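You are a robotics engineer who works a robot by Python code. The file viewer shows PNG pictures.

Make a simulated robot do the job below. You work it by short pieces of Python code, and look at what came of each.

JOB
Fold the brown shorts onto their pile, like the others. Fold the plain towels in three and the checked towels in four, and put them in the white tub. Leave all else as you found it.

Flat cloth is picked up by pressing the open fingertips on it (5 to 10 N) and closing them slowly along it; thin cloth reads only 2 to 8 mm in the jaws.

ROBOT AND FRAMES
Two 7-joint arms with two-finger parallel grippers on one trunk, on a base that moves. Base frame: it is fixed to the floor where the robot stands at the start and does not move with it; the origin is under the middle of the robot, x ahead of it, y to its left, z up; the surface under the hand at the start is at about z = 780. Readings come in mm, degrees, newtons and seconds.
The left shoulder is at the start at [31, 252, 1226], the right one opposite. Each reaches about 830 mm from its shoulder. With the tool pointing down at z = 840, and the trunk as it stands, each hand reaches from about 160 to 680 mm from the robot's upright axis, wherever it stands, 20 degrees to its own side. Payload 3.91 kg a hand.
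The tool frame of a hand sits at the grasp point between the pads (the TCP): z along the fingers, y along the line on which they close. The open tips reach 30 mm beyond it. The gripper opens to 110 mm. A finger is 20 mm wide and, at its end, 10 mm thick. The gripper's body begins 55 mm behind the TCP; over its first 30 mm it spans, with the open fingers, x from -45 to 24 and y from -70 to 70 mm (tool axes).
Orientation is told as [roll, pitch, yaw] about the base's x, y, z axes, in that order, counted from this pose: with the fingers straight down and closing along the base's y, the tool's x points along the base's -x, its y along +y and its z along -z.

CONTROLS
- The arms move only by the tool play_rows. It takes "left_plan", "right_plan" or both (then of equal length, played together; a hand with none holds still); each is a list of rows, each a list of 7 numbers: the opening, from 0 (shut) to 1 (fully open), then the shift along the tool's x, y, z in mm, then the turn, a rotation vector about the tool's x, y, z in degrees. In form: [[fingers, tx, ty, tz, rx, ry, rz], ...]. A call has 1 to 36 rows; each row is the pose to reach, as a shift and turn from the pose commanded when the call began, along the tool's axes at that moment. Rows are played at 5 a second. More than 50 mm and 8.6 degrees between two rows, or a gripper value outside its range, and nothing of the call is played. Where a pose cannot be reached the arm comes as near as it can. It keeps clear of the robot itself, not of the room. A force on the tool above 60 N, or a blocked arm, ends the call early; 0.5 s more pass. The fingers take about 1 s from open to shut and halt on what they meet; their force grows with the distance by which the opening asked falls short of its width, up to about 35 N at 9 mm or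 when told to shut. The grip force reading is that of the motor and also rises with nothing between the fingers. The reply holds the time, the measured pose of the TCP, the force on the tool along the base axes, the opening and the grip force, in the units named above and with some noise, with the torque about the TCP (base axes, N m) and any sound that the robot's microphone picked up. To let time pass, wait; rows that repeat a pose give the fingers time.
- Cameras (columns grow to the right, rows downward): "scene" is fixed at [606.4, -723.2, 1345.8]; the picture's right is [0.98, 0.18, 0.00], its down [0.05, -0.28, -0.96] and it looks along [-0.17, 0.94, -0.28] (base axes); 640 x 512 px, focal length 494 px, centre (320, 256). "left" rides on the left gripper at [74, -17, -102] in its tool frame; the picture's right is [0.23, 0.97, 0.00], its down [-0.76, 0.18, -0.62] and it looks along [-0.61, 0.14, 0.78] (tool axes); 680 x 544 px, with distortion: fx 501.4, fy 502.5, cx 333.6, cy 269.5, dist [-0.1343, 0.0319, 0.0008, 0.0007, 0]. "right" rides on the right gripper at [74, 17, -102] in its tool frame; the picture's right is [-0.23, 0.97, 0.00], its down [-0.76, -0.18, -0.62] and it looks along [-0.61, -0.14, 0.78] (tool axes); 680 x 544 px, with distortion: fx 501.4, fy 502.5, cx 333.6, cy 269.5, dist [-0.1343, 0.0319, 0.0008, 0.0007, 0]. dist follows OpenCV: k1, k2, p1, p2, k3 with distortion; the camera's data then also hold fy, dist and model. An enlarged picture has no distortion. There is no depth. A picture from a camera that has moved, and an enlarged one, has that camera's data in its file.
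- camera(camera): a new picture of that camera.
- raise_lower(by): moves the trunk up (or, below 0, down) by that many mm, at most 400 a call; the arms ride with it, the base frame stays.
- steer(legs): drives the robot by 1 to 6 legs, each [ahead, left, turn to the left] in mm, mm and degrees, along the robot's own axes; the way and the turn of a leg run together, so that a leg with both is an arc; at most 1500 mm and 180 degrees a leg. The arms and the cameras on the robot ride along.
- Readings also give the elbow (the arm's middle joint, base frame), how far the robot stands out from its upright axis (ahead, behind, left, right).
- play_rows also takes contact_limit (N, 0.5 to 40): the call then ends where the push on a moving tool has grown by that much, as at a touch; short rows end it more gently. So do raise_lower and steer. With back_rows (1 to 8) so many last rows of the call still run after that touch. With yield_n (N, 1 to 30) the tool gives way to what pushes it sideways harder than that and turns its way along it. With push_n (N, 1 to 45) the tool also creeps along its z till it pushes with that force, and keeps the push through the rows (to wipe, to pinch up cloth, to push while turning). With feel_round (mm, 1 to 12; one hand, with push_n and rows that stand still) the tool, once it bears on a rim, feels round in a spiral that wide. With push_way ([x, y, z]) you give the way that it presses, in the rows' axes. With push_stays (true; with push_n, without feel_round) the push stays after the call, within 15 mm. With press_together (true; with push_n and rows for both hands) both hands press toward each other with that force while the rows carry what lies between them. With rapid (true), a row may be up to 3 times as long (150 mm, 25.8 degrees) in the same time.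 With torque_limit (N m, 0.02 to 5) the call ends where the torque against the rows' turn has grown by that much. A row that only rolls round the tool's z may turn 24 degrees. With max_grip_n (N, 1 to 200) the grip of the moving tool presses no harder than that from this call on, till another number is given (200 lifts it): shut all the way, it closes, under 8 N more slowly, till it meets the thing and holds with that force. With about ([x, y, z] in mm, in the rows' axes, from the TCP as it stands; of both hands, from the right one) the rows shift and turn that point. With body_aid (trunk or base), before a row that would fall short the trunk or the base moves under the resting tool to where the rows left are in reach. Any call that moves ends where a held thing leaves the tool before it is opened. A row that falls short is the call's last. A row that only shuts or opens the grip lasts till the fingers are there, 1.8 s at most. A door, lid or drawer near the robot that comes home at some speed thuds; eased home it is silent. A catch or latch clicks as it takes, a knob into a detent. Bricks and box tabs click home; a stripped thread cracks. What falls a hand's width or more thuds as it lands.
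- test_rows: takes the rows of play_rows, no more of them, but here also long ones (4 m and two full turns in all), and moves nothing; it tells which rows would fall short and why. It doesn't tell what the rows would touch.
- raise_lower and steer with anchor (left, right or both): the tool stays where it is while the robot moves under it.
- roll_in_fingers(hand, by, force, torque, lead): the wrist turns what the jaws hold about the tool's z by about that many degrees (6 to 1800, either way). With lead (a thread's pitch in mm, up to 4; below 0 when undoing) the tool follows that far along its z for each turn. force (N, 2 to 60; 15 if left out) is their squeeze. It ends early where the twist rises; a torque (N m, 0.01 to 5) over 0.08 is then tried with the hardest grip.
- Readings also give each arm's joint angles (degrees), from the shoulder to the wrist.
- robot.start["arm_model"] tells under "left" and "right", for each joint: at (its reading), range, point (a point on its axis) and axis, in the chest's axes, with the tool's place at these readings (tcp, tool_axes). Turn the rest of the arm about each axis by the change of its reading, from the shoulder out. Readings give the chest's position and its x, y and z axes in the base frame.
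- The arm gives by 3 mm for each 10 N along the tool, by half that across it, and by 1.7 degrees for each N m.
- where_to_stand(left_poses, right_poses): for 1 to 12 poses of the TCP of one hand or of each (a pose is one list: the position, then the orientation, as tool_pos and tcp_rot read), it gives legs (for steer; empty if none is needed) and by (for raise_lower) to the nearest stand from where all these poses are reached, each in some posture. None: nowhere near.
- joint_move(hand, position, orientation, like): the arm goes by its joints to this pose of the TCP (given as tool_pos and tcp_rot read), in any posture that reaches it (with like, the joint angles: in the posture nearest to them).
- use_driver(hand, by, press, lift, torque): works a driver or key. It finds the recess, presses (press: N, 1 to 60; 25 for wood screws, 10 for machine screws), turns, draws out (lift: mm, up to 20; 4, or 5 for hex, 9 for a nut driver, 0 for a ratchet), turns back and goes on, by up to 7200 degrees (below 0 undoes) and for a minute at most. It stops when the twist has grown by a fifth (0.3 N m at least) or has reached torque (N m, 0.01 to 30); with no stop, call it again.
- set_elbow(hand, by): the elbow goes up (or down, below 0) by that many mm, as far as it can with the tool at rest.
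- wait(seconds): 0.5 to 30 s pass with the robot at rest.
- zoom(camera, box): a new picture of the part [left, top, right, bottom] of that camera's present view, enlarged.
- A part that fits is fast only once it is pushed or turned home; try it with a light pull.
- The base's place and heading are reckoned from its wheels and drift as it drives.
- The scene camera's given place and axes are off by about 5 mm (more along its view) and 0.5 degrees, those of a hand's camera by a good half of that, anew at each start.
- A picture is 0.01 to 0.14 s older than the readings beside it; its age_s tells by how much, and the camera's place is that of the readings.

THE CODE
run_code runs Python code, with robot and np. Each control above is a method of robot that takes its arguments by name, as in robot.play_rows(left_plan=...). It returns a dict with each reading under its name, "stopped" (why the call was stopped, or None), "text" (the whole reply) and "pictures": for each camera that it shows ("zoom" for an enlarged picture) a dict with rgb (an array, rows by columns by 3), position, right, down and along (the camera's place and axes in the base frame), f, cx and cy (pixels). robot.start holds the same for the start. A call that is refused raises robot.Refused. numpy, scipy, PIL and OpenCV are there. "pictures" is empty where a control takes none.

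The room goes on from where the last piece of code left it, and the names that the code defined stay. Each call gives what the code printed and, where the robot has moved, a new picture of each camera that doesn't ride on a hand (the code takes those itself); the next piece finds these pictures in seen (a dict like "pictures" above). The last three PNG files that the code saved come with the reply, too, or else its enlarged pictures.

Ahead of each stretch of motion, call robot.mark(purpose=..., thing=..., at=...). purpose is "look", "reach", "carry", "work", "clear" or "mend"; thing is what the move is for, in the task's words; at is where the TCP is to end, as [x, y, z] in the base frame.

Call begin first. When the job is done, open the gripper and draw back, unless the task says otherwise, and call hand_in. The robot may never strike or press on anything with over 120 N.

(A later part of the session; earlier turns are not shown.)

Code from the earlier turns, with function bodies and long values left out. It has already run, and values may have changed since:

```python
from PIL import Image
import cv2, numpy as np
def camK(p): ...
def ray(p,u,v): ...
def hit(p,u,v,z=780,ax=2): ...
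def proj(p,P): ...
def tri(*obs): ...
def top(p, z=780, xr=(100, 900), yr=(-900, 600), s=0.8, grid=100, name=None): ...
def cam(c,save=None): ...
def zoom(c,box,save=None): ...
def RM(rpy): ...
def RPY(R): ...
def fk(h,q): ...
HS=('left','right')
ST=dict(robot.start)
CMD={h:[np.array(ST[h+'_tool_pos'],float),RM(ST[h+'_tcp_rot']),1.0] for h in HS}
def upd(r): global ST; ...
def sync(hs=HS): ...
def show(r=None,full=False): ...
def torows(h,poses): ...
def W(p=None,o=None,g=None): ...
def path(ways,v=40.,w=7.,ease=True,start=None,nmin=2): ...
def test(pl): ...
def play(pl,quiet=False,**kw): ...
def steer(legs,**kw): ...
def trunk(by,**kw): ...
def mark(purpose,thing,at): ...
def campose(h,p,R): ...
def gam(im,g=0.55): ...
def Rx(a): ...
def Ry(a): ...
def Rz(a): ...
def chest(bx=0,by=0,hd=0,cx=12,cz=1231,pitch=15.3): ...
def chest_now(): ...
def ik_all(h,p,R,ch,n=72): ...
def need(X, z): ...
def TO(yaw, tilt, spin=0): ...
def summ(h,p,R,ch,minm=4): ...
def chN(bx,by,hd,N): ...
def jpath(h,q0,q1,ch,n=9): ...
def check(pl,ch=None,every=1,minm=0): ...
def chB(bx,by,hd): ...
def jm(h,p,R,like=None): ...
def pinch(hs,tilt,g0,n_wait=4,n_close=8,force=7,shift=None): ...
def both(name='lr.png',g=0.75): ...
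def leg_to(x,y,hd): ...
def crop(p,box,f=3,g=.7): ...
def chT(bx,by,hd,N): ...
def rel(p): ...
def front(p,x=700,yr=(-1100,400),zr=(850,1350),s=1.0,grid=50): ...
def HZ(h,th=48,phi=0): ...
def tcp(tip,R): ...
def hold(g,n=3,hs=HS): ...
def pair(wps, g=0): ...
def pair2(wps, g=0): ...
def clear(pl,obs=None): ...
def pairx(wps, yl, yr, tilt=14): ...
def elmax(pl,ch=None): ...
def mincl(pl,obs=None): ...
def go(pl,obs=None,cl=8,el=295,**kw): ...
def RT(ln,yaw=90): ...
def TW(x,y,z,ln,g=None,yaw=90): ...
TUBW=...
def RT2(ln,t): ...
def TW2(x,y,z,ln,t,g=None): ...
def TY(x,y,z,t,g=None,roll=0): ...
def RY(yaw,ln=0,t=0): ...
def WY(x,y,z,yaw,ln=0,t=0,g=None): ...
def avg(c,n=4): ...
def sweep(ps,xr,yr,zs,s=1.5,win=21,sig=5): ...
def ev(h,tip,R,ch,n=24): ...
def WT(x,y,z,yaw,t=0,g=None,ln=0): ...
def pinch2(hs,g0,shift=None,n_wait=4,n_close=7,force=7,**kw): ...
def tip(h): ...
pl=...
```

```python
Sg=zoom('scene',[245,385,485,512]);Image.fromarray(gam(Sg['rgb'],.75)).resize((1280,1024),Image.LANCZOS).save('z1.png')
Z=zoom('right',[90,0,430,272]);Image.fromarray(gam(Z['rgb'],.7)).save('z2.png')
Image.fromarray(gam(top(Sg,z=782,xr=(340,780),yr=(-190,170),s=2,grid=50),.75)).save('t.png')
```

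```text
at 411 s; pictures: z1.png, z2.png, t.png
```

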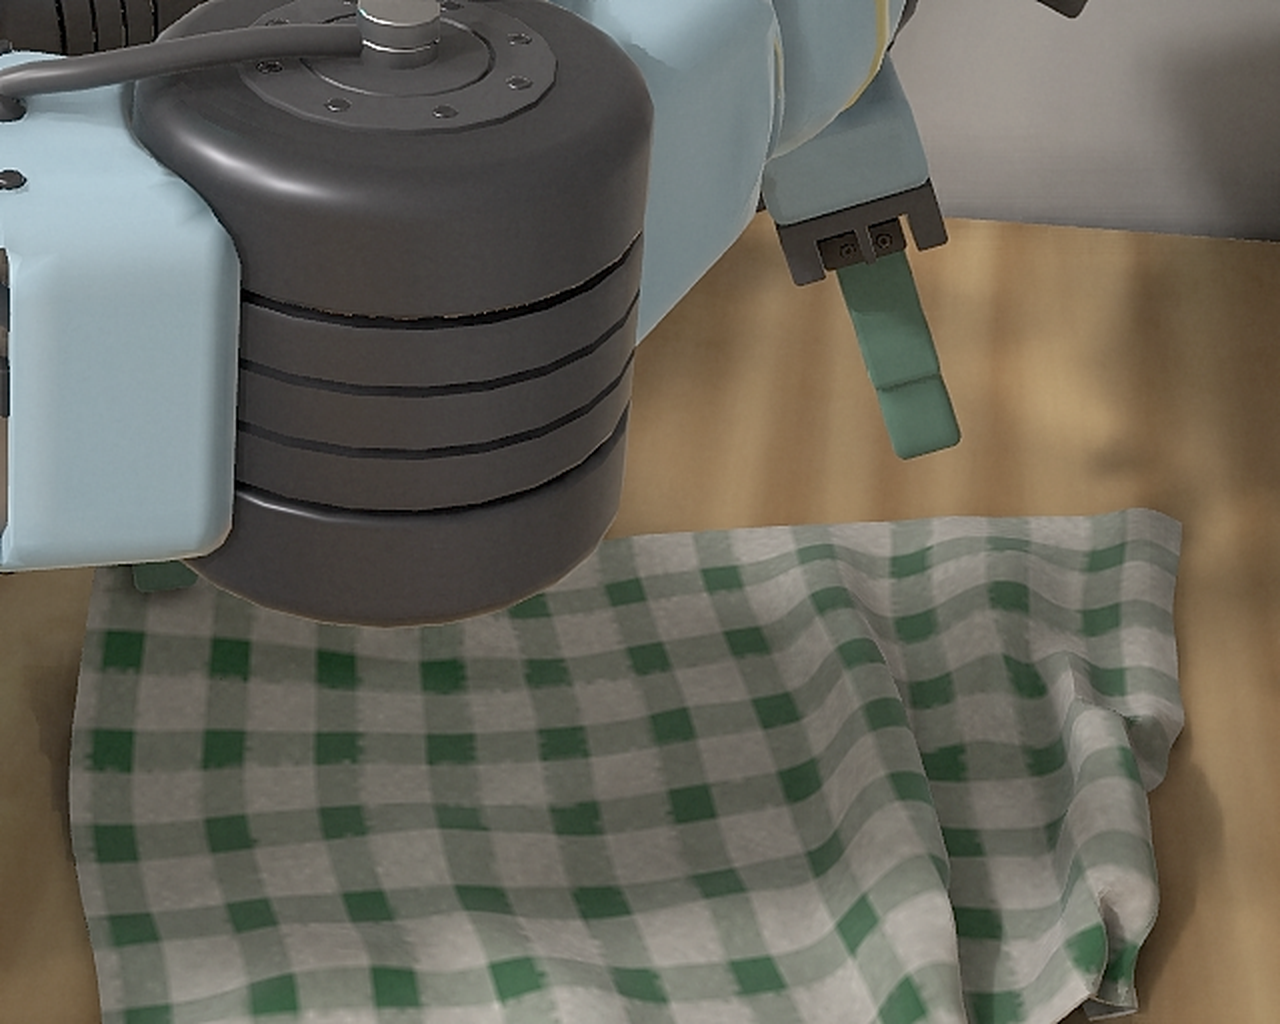

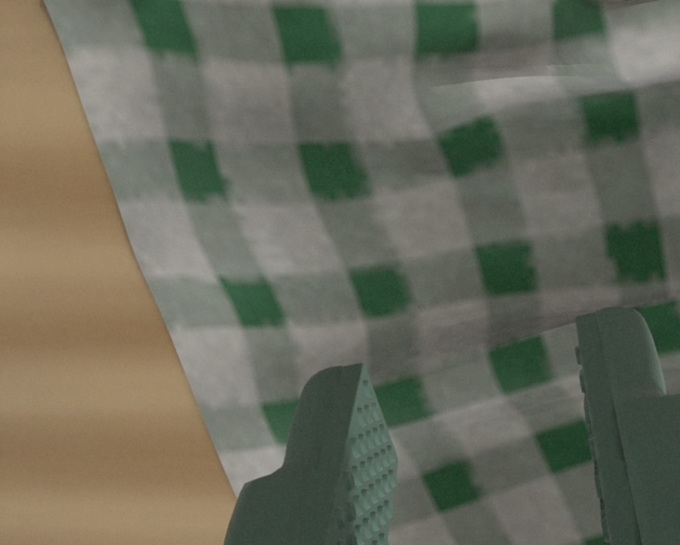

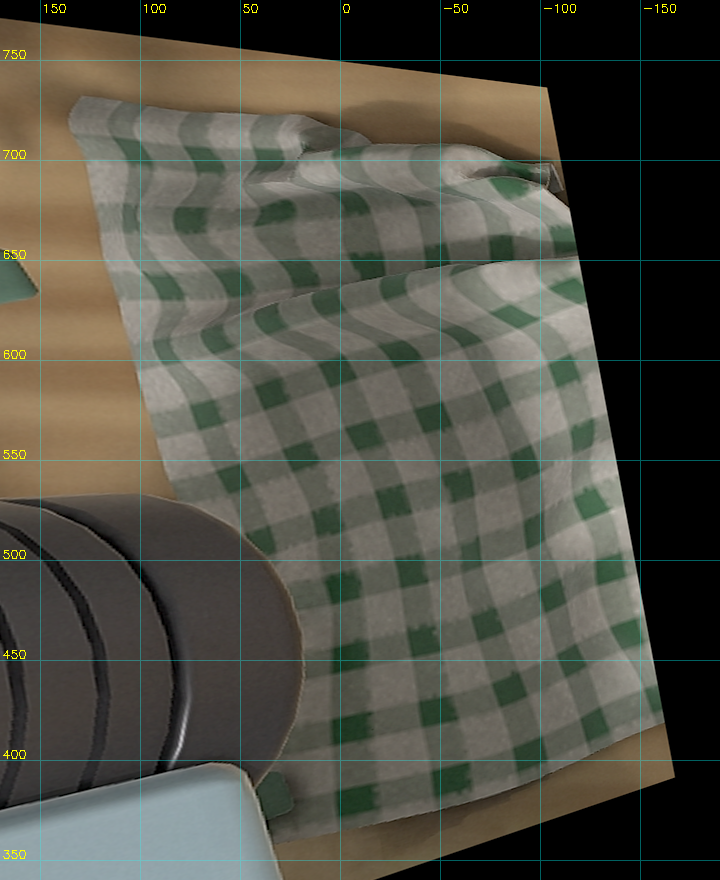

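```python
pl=path({'left':[WT(376,12,795,13,6,0),WT(374,12,783,13,6,0)],
         'right':[WT(590,-40,910,170,-14,0.3),WT(550,-100,915,150,-8,0.3)]},v=30)
if go(pl,quiet=True):
    p,R,_=CMD['left']
    rows=[(p,R,0.0)]*2+[(p+np.array([-3,13,0])*(i+1)/5,R,0.3*(i+1)/5) for i in range(5)]
    play({'left':rows},push_n=4,push_way=(R.T@[0,0,-1]).tolist());CMD['left'][1]=R
    pl=path({'left':[WT(371,25,812,13,6,0.3),WT(382,25,865,-35,9,0.3),WT(392,25,880,-75,12,0.3)],
             'right':[WT(530,-135,910,138,-4,0.3),WT(480,-185,895,115,6,0.3),WT(455,-200,880,105,12,0.3)]},v=30)
    check(pl,every=3)
    if go(pl):
        L84,R84=both(g=0.85)
        Image.fromarray(np.hstack([gam(top(p,z=781,xr=(320,740),yr=(-270,110),s=1.8,grid=50),.8) for p in(L84,R84)])).save('t.png')
```

```text
TEST 8 rows: every row is in reach
elbow max y 265 clearance 83
stopped: None
L [367.7, 23.4, 809.2] [-0.2, -6.3, 12.8] F [1.4, -1.9, 4.8] w 32.6 g 0.0 q [91, 21, -83, 110, 60, -94, 69] el [157, 262, 978]
R [546.0, -96.8, 945.2] [0.1, 8.0, 150.1] F [1.0, 0.5, -0.2] w 32.6 g 0.1 q [114, 34, -82, 102, 81, -101, -53] el [534, -390, 1104]
t 414.9 base [16.7, -214.6, 29.9] chest [60.2, -186.6, 1130.6] pitch 28.1 out [570.0, 300.0, 400.0, 480.0] trunk [-385.0, 130.0]
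left outermost elbow y / joint margin: 273/34 278/32 285/30 291/31 294/33 295/36 294/37
right outermost elbow y / joint margin: -402/32 -448/32 -481/25 -508/19 -530/15 -546/12 -551/10
TEST 18 rows: every row is in reach
elbow max y 295 clearance 87
stopped: None
L [390.7, 31.4, 908.2] [0.2, -12.0, -74.9] F [1.7, -0.9, -1.4] w 33.0 g 0.1 q [103, 24, -76, 107, 83, -90, -24] el [166, 285, 1042]
R [456.3, -204.9, 909.2] [-0.3, -12.0, 105.1] F [0.7, 0.3, -0.1] w 32.6 g 0.0 q [101, 61, -76, 134, 84, -83, -4] el [494, -550, 1072]
t 418.9 base [16.7, -214.6, 29.9] chest [60.7, -186.2, 1129.9] pitch 28.2 out [510.0, 300.0, 420.0, 600.0] trunk [-385.0, 130.0]
at 419 s; pictures: scene, lr.png, t.png
```

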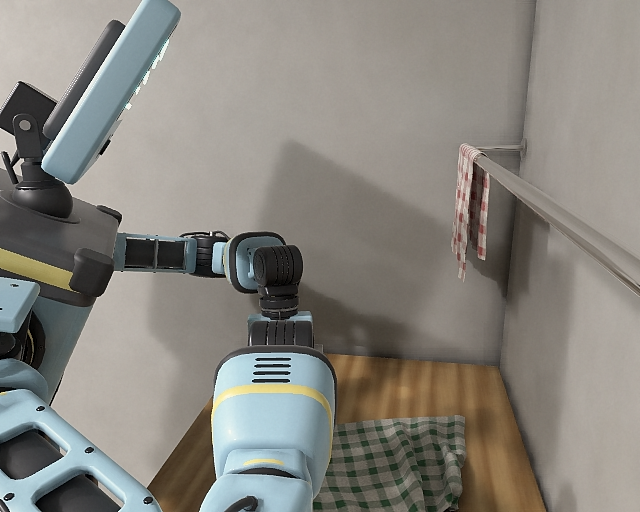

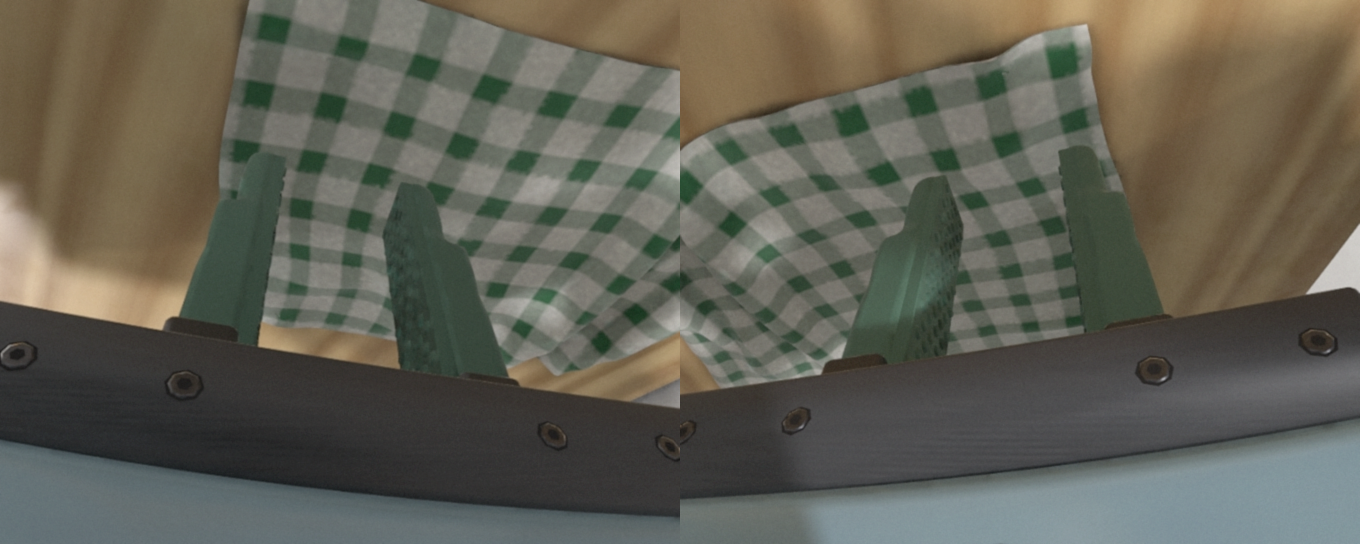

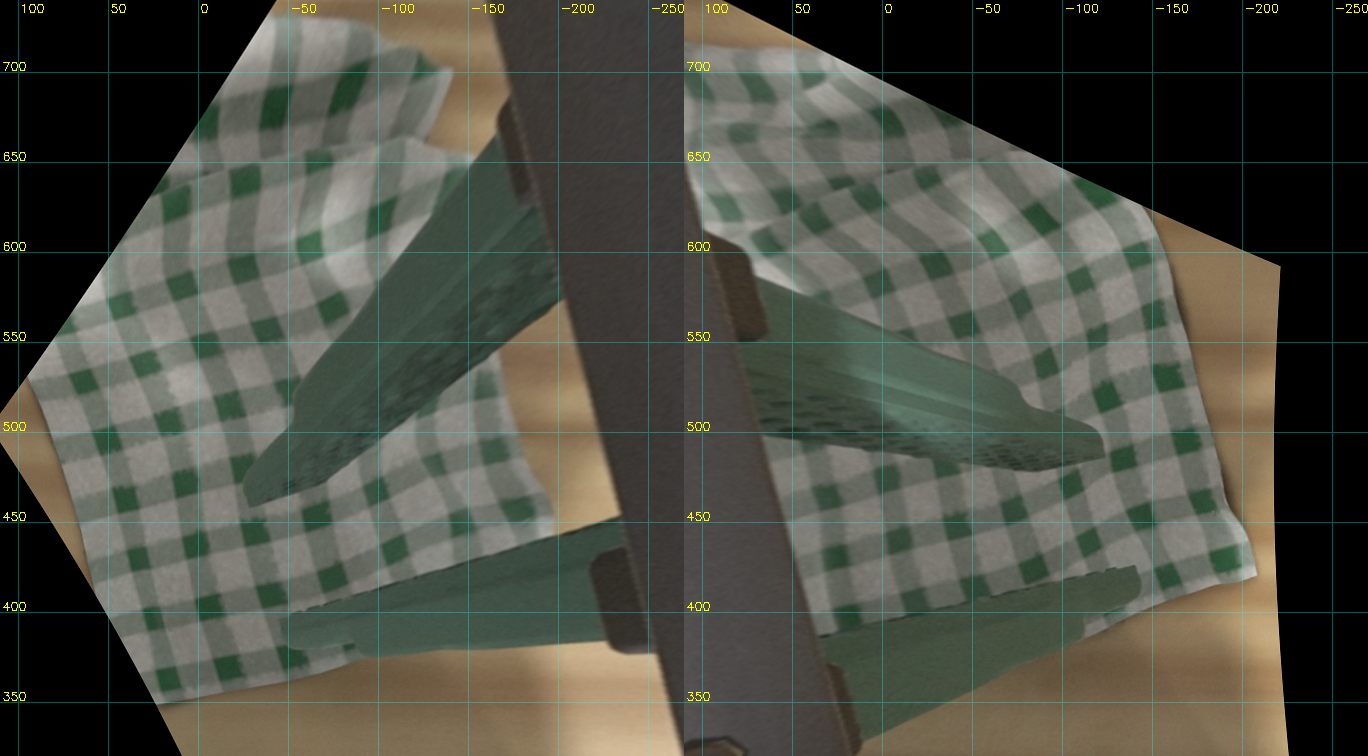

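```python
def FR(o,beta):
    Rb=Rz(np.radians(beta));o=np.array([o[0],o[1],0.])
    def wp(h,u,s,z,lean,tilt,g=0):
        R=Rb@Ry(np.radians(-lean))@TO(-90 if h=='left' else 90,tilt)
        return W(tcp(o+Rb@np.array([u,s,0])+[0,0,z],R),R,g)
    def pr(wps,sp,g=0):
        # (u,z,lean,tilt[,g]) along the lay axis, hands sp apart
        return {h:[wp(h,w[0],k*sp/2,w[1],w[2],w[3],w[4] if len(w)>4 else g) for w in wps] for h,k in(('left',1),('right',-1))}
    return pr
def vtest(pl,bx,by,hd,every=1):
    # ask the robot about poses as if the base stood at (bx,by,hd)
    b=ST['robot x, y, heading'];Rr=Rz(np.radians(b[2]-hd))
    q={h:[(Rr@(p-[bx,by,0])+[b[0],b[1],0],Rr@R,g) for p,R,g in o[::every]+[o[-1]]] for h,o in pl.items()}
    return test(q)
bp=(-30,-205,15);ch=chB(*bp)
P0={'left':[WT(372.5,24.7,781,-77,12,0)],'right':[WT(435.6,-177.2,781,108,12,0)]}
pr=FR((395,-140),15)
lift=FR((404,-76),16)([(-5,830,5,14)],211)
mid=FR((385,-110),15)([(0,1000,25,24)],212)
rest=pr([(0,1215,42,34),(0,1175,42,34),(65,1155,40,32),(200,1010,32,24),(150,900,25,18),(22,792,15,12)],212)
ways={h:lift[h]+mid[h]+rest[h] for h in HS}
pl=path(ways,v=30,start={h:P0[h][0] for h in HS})
check(pl,ch,every=3);print(elmax(pl,ch));r=vtest(pl,*bp)
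```

```text
left outermost elbow y / joint margin: 315/30 334/18 342/8 342/6 333/11 325/16 330/14 316/28 297/41 286/46 285/40 283/33 281/26 281/24
right outermost elbow y / joint margin: -529/33 -560/20 -605/8 -645/4 -674/9 -681/15 -677/13 -637/26 -598/39 -579/42 -583/36 -590/29 -600/20 -602/19
342.8073826858015
TEST 39 rows: every row is in reach
at 419 s; pictures: scene
```

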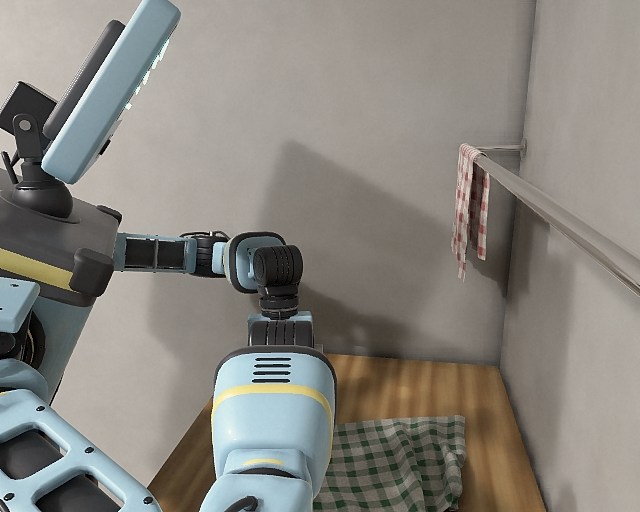

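```python
bp=(-70,-262,0);ch=chB(*bp)
pr=FR((345,-225),0)
lift=FR((404,-78),16)([(-5,830,5,14)],211)
mid=FR((385,-160),8)([(0,1000,25,24)],212)
rest=pr([(0,1215,42,34),(0,1175,42,34),(65,1155,40,32),(200,1010,32,24),(150,900,25,18),(22,792,15,12)],212)
ways={h:lift[h]+mid[h]+rest[h] for h in HS}
pl=path(ways,v=30,start={h:P0[h][0] for h in HS})
check(pl,ch,every=3);print(elmax(pl,ch),mincl(pl));r=vtest(pl,*bp)
for nm,Lp,Rp in(('LN',WT(365,-225,781,0,0,0.3),WT(530,-225,781,180,-12,0.3)),('RN',WT(530,-225,781,180,-12,0.3),WT(365,-225,781,0,0,0.3))):
    q={'left':[Lp],'right':[Rp]};print(nm);check(q,ch);vtest(q,*bp)
```

```text
left outermost elbow y / joint margin: 286/26 299/15 298/8 294/5 287/7 277/12 283/7 261/19 235/32 213/40 212/35 215/29 219/20 221/17
right outermost elbow y / joint margin: -507/27 -557/36 -626/32 -680/20 -722/14 -747/14 -756/8 -737/21 -711/34 -688/42 -684/38 -683/32 -683/25 -682/21
300.0062704996351 37.88318917787626
TEST 40 rows: every row is in reach
LN
left outermost elbow y / joint margin: 77/39
right outermost elbow y / joint margin: -485/23
TEST 2 rows: every row is in reach
RN
left outermost elbow y / joint margin: 34/36
right outermost elbow y / joint margin: -530/30
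TEST 2 rows: every row is in reach
at 419 s; pictures: scene
```

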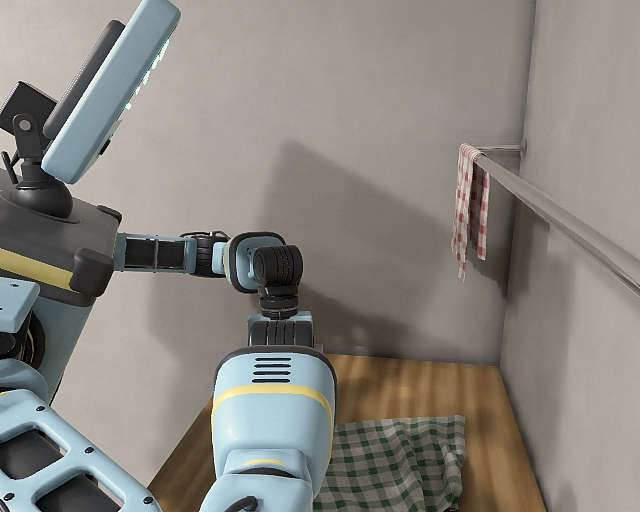

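```python
mark('reach','green checked towel',[437,-183,810])
steer([leg_to(-80,-268,0)])
pl=path({'left':[WT(385,-60,880,-88,12,0.3),WT(376,26,850,-77,12,0.3)],'right':[WT(400,-300,880,94,12,0.3),WT(440,-182,850,108,12,0.3)]},v=38)
check(pl,every=3)
if go(pl):
    L85,R85=both(g=0.85)
    Image.fromarray(np.hstack([gam(top(p,z=780,xr=(320,520),yr=(-250,90),s=2,grid=20),.8) for p in(L85,R85)])).save('t.png')
```

```text
stopped: None
L [364.0, -237.8, 908.6] [0.2, -11.8, -104.2] F [1.1, -1.6, -1.1] w 33.0 g 0.0 q [103, 23, -76, 107, 83, -90, -24] el [294, 94, 1042]
R [304.8, -475.6, 909.7] [-0.4, -12.1, 75.7] F [0.5, -0.6, -0.3] w 32.6 g 0.0 q [101, 61, -76, 134, 84, -83, -4] el [169, -794, 1072]
t 420.6 base [-76.0, -262.5, 0.4] chest [-30.3, -265.5, 1129.7] pitch 28.2 out [510.0, 300.0, 420.0, 600.0] trunk [-384.0, 130.0]
left outermost elbow y / joint margin: 113/36 191/31 246/29 277/29 281/28
right outermost elbow y / joint margin: -787/12 -712/27 -618/43 -519/29 -503/26
TEST 11 rows: every row is in reach
elbow max y 281 clearance 46
stopped: None
L [375.4, 33.5, 878.8] [-0.1, -12.1, -76.9] F [0.9, -1.1, -1.4] w 33.0 g 0.0 q [93, 66, -69, 116, 86, -82, -30] el [138, 279, 1059]
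R [442.9, -187.7, 878.3] [0.2, -12.0, 107.8] F [1.0, 0.1, -0.1] w 32.6 g 0.1 q [106, 3, -82, 72, 84, -84, -39] el [317, -501, 1053]
t 423.9 base [-75.8, -262.5, 0.4] chest [-29.1, -264.8, 1128.9] pitch 28.3 out [590.0, 300.0, 620.0, 310.0] trunk [-384.0, 130.0]
at 424 s; pictures: scene, lr.png, t.png
```

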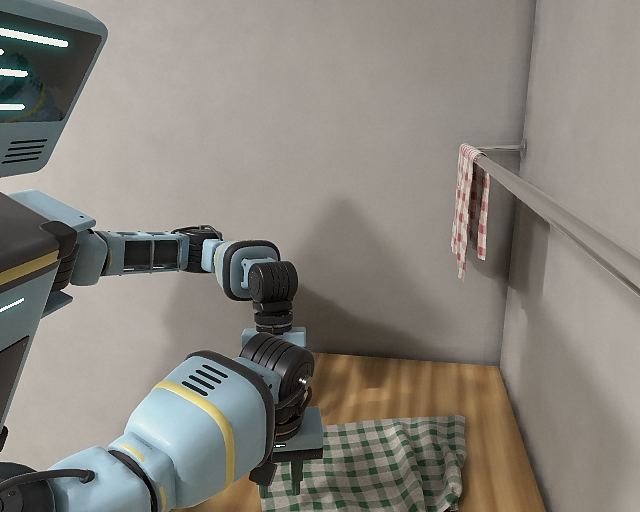

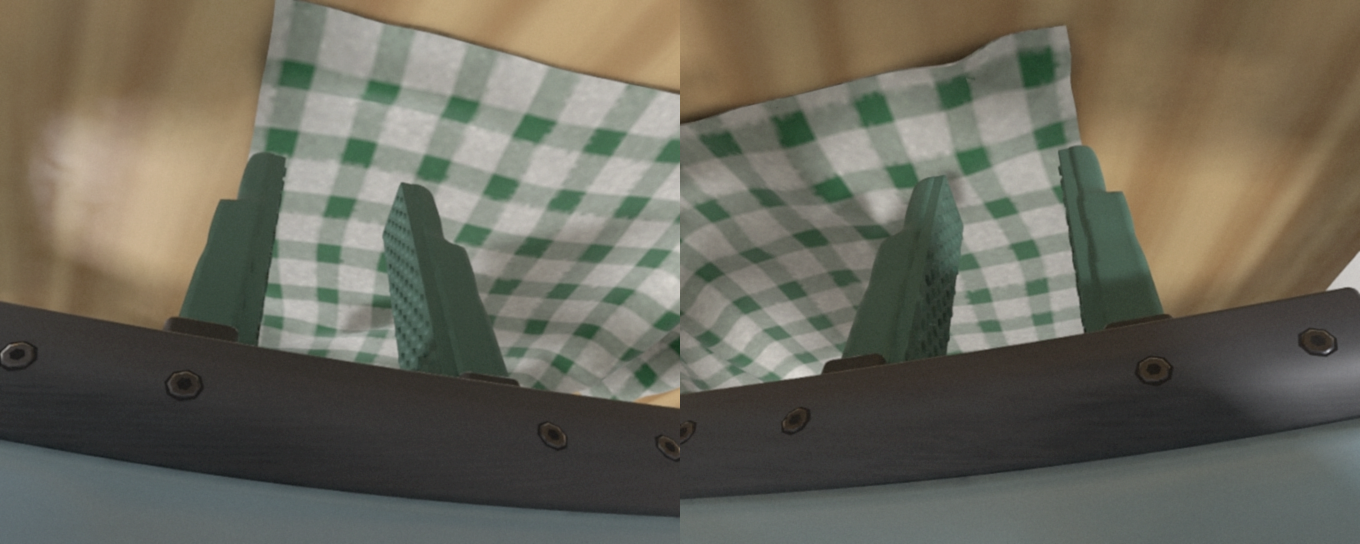

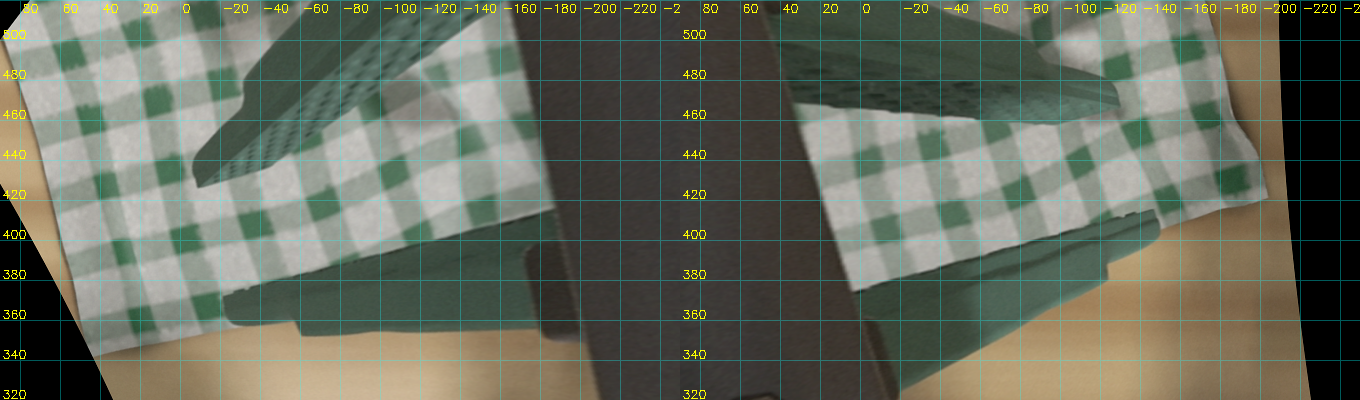

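```python
pl=path({'left':[WT(370.5,27.5,789,-78,12,0.3)],'right':[WT(437.3,-172.8,789,107,12,0.3)]},v=25)
if go(pl,quiet=True):
    mark('work','green checked towel',[365,-331,820])
    pinch2(['left','right'],0.3,shift={'left':[5,1,0],'right':[5,1.5,0]})
    L86,R86=both(g=0.85);print(tip('left'),tip('right'))
```

```text
TEST 3 rows: every row is in reach
elbow max y 281 clearance 85
stopped: None
L [373.9, 35.3, 810.1] [0.2, -12.1, -78.3] F [-0.2, -0.3, 7.4] w 2.4 g 35.2 q [86, 64, -74, 112, 79, -73, -33] el [136, 275, 1038]
R [443.5, -177.0, 812.8] [-0.1, -12.1, 107.1] F [-0.8, 0.0, 7.4] w 2.0 g 35.3 q [100, 0, -84, 66, 79, -79, -42] el [306, -484, 1020]
t 433.9 base [-75.8, -262.5, 0.4] chest [-30.7, -265.0, 1130.4] pitch 28.1 out [590.0, 300.0, 610.0, 310.0] trunk [-384.0, 130.0]
[375.2  29.2 780.8] [ 441.7 -171.   783.5]
at 434 s; pictures: scene, lr.png
```

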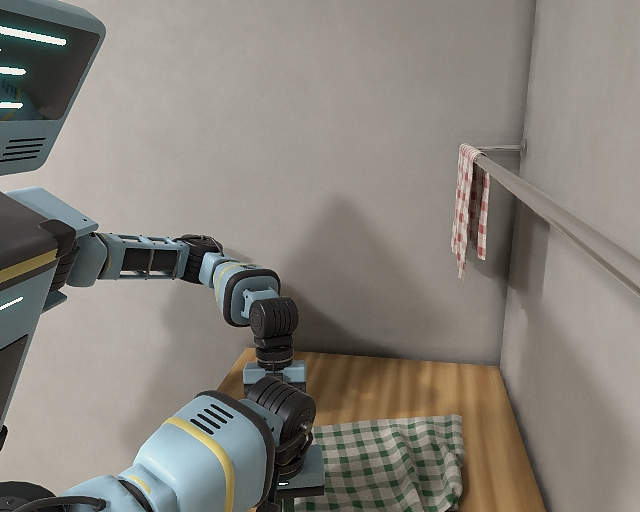

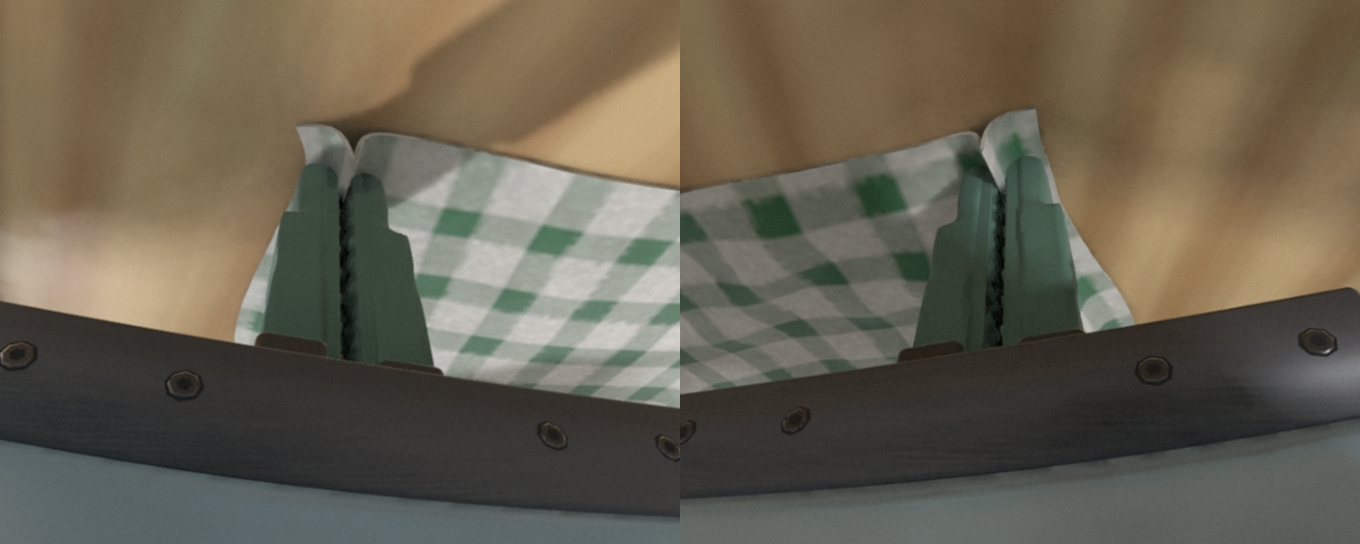

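```python
SP=211
parts=[FR((409,-73),17.5)([(0,825,6,14)],SP),FR((420,-150),9)([(0,990,38,27)],SP),FR((375,-212),2)([(0,1130,50,34)],SP),FR((348,-225),0)([(0,1192,50,35)],SP)]
pl=path({h:sum([q[h] for q in parts],[]) for h in HS},v=28)
check(pl,every=2)
if go(pl,el=300):
    L87,R87=both(g=0.85)
    Sg=zoom('scene',[60,240,400,512]);Image.fromarray(gam(Sg['rgb'],.75)).resize((1280,1024),Image.LANCZOS).save('z1.png')
```

```text
left outermost elbow y / joint margin: 279/30 291/22 297/15 298/9 297/7 296/5 294/4 291/3 286/5 283/7 283/7
right outermost elbow y / joint margin: -491/24 -526/30 -576/39 -628/35 -669/26 -700/19 -727/12 -747/8 -757/7 -759/8 -759/8
TEST 19 rows: every row is in reach
elbow max y 298 clearance 86
stopped: None
L [329.8, -101.4, 1204.6] [55.6, -21.6, -118.3] F [0.9, -4.2, -1.9] w 2.4 g 34.8 q [120, 61, -47, 137, 89, -72, -25] el [166, 269, 1146]
R [330.5, -346.8, 1204.4] [-55.4, -21.7, 118.3] F [0.7, 2.6, -0.3] w 2.0 g 35.1 q [125, 44, -53, 136, 78, -79, -11] el [242, -731, 1166]
t 438.2 base [-75.8, -262.5, 0.4] chest [-29.5, -264.7, 1128.9] pitch 28.3 out [440.0, 300.0, 610.0, 540.0] trunk [-384.0, 130.0]
at 440 s; pictures: scene, lr.png, z1.png
```

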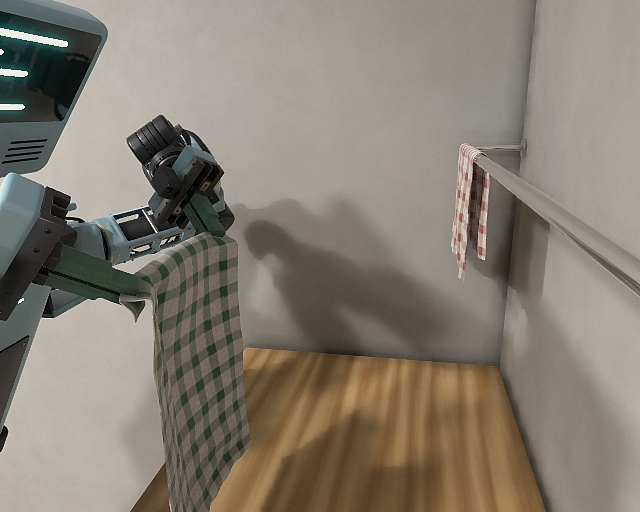

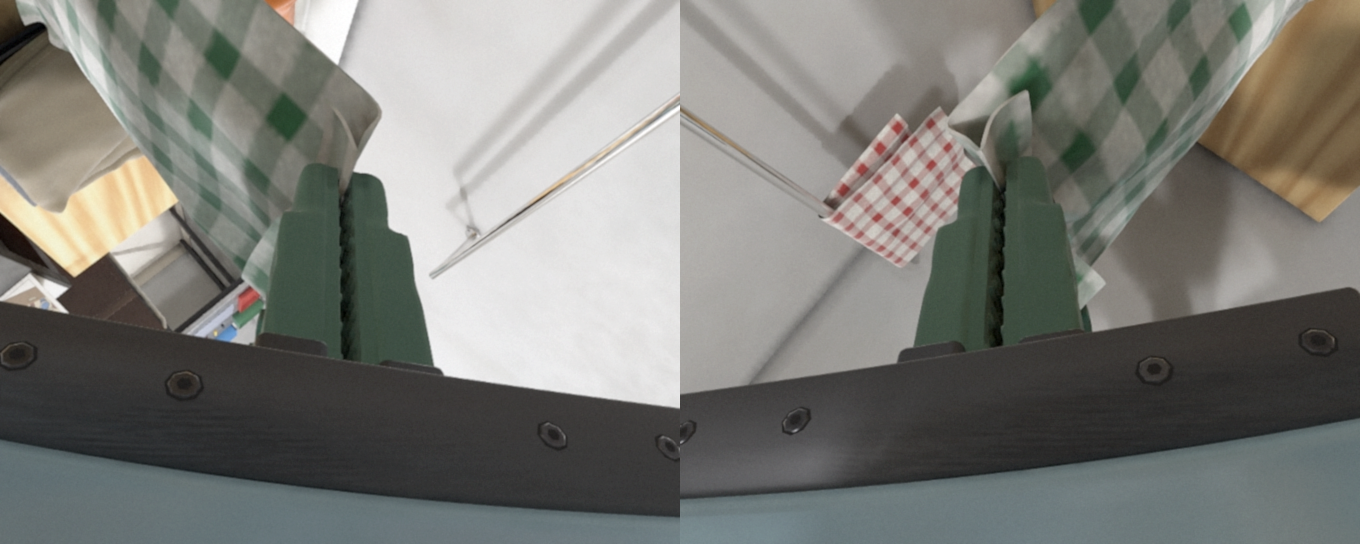

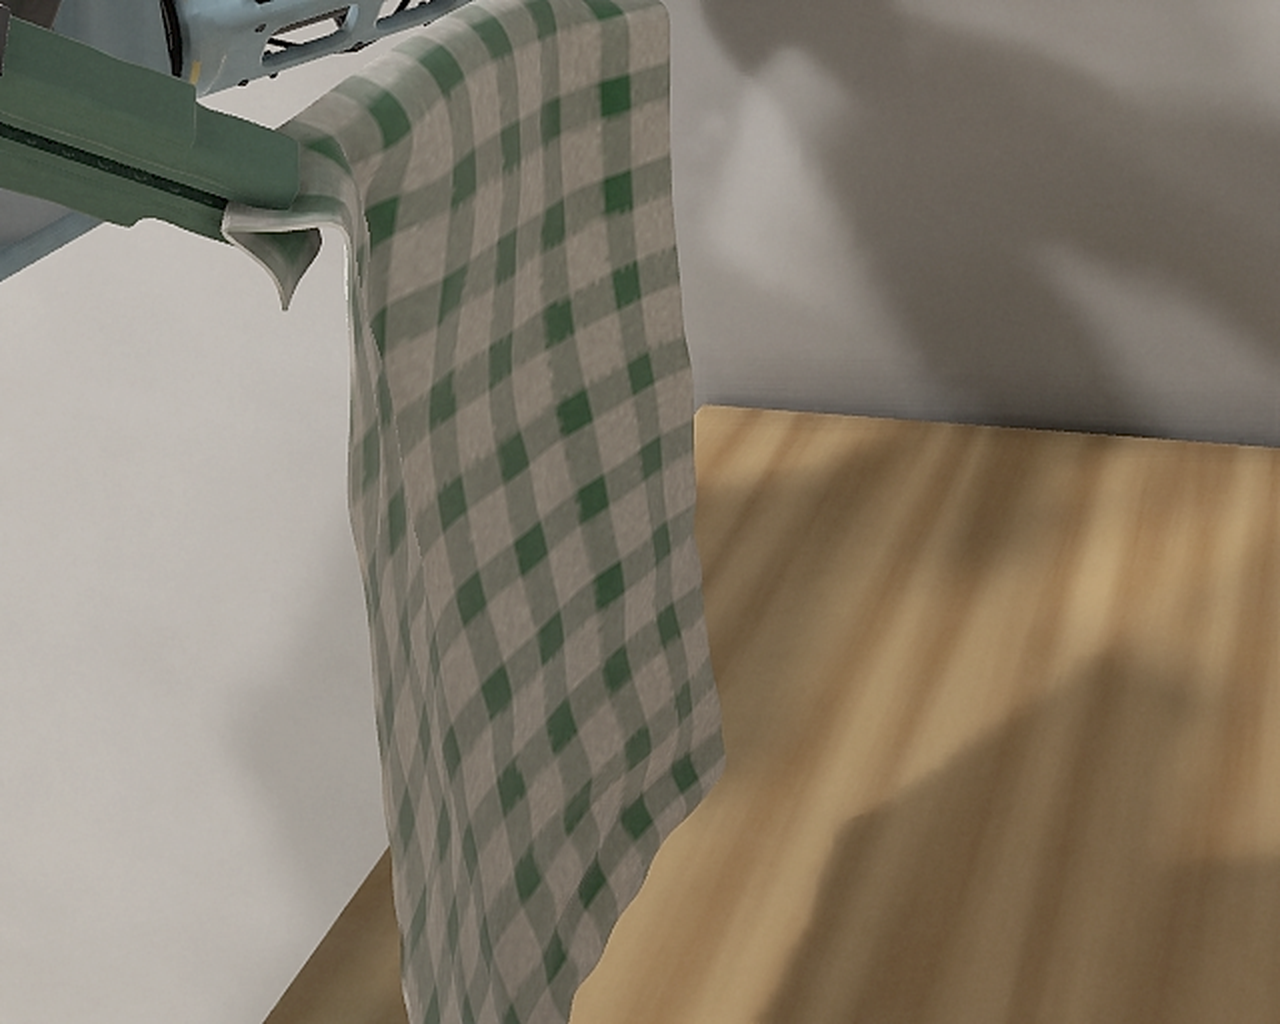

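```python
Sg=zoom('scene',[60,210,400,512])
sc=cam('scene')
print('left tip seen',proj(sc,tip('left')[None]),'right',proj(sc,tip('right')[None]))
for y in(-90,-100,-110): print(y,'low corner',hit(sc,251,446,y,1),'top',hit(sc,237,241,y,1))
for x in(355,365,375): print(x,hit(sc,251,446,x,0),hit(sc,232,469,x,0),hit(sc,212,508,x,0))
Image.fromarray(gam(sc['rgb'][200:,100:300],.75)).resize((800,1248),Image.LANCZOS).save('z1.png')
```

```text
left tip seen [[211.9 229.9]] right [[123.7 282.1]]
-90 low corner [377.9 -90.  834.9] top [ 371.4  -90.  1170.2]
-100 low corner [ 381.5 -100.   843. ] top [ 375.1 -100.  1173. ]
-110 low corner [ 385.1 -110.   851. ] top [ 378.8 -110.  1175.7]
355 [355.  -26.6 783.8] [ 355.  -117.3  810.3] [ 355.  -197.3  810.5]
365 [365.  -54.4 806.1] [ 365.  -141.4  831.6] [ 365.  -218.2  831.8]
375 [375.  -82.1 828.5] [ 375.  -165.5  852.9] [ 375.  -239.1  853.1]
at 440 s; pictures: z1.png
```

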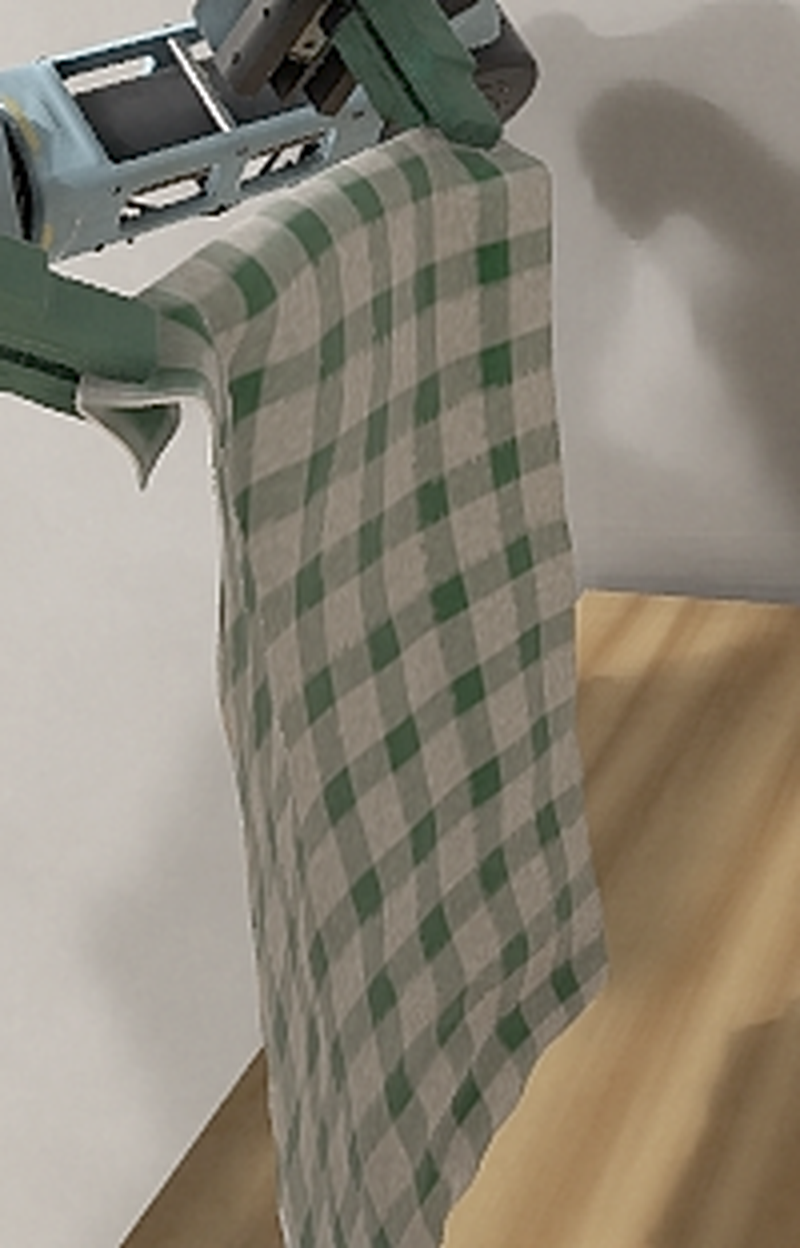

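```python
SP=208.5
pr=FR((0,-225),0)
pl=path(pr([(346,1165,50,35),(349,1137,49,34),(413,1114,45,31),(535,990,32,22),(543,948,27,18),(490,912,18,15),(425,858,8,13)],SP),v=24)
check(pl,every=3)
if go(pl,el=300):
    L88,R88=both(g=0.85)
    Sg=zoom('scene',[200,400,400,512]);Image.fromarray(gam(Sg['rgb'],.75)).save('z1.png')
    Image.fromarray(np.hstack([gam(top(p,z=780,xr=(300,620),yr=(-390,-60),s=2,grid=50),.8) for p in(L88,R88)])).save('t.png')
```

```text
left outermost elbow y / joint margin: 284/6 284/3 262/16 237/28 209/39 185/45 193/37 197/34 197/34
right outermost elbow y / joint margin: -760/7 -756/4 -737/18 -713/30 -686/41 -659/48 -665/41 -667/37 -667/37
TEST 22 rows: every row is in reach
elbow max y 288 clearance 72
stopped: None
L [421.3, -113.3, 883.9] [8.2, -12.9, -91.9] F [0.7, -1.8, -1.3] w 2.4 g 34.9 q [99, 43, -75, 110, 76, -81, -26] el [238, 194, 1041]
R [421.9, -335.8, 883.7] [-8.1, -12.6, 91.9] F [0.9, -0.3, 0.0] w 2.0 g 35.4 q [102, 31, -79, 106, 73, -82, -18] el [280, -662, 1040]
t 445.2 base [-75.8, -262.5, 0.4] chest [-29.5, -264.8, 1128.8] pitch 28.3 out [550.0, 300.0, 530.0, 460.0] trunk [-384.0, 130.0]
at 445 s; pictures: scene, lr.png, z1.png, t.png
```

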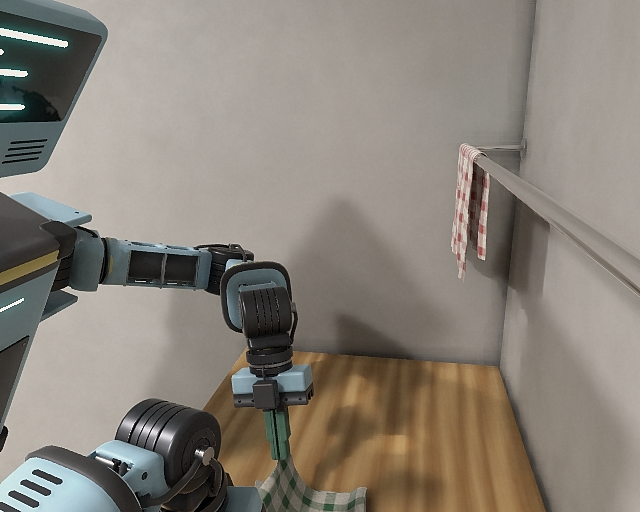

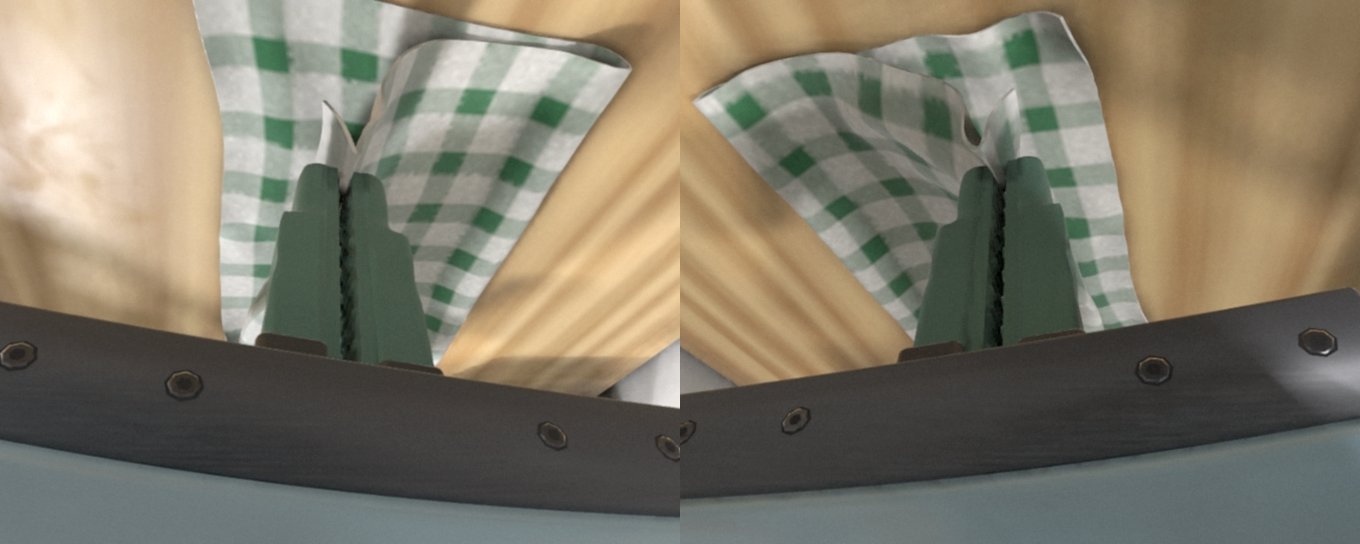

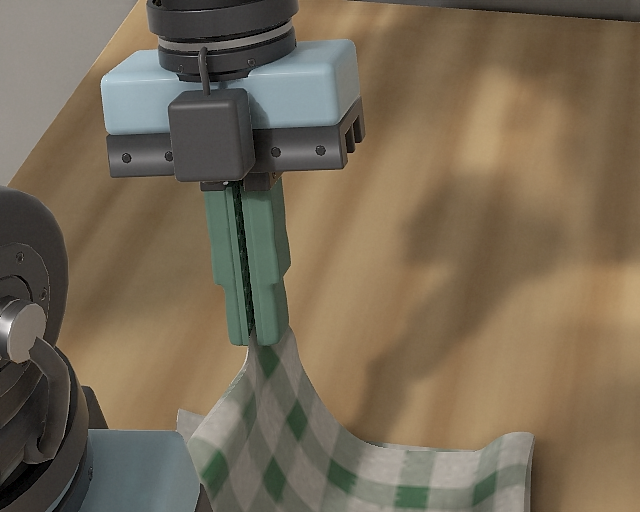

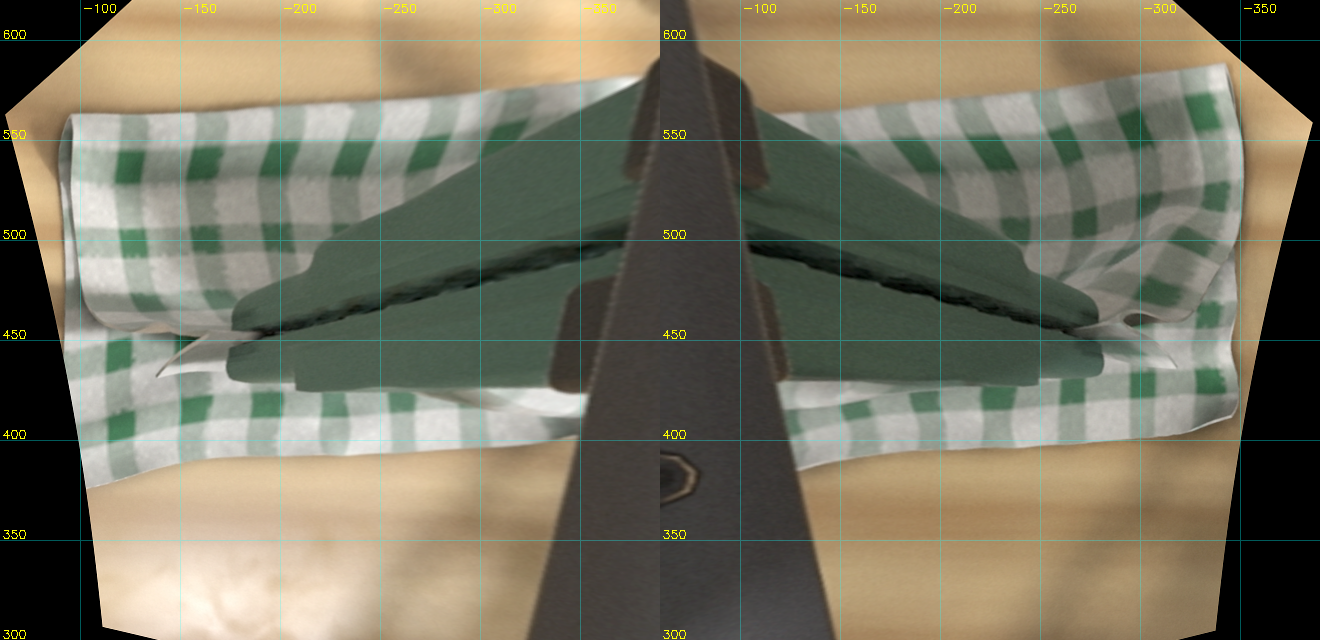

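```python
Z1=zoom('right',[290,0,450,128]);Z2=zoom('right',[370,100,530,340]);Z3=zoom('left',[150,0,310,128]);Z4=zoom('left',[170,100,330,345])
Image.fromarray(np.hstack([gam(Z1['rgb'],.8),gam(Z2['rgb'],.8)])).save('z1.png')
Image.fromarray(np.hstack([gam(Z3['rgb'],.9),gam(Z4['rgb'],.9)])).save('z2.png')
Image.fromarray(gam(top(L85,z=780,xr=(320,740),yr=(-250,140),s=2,grid=50),.8)).save('t.png')
```

```text
at 445 s; pictures: z1.png, z2.png, t.png
```

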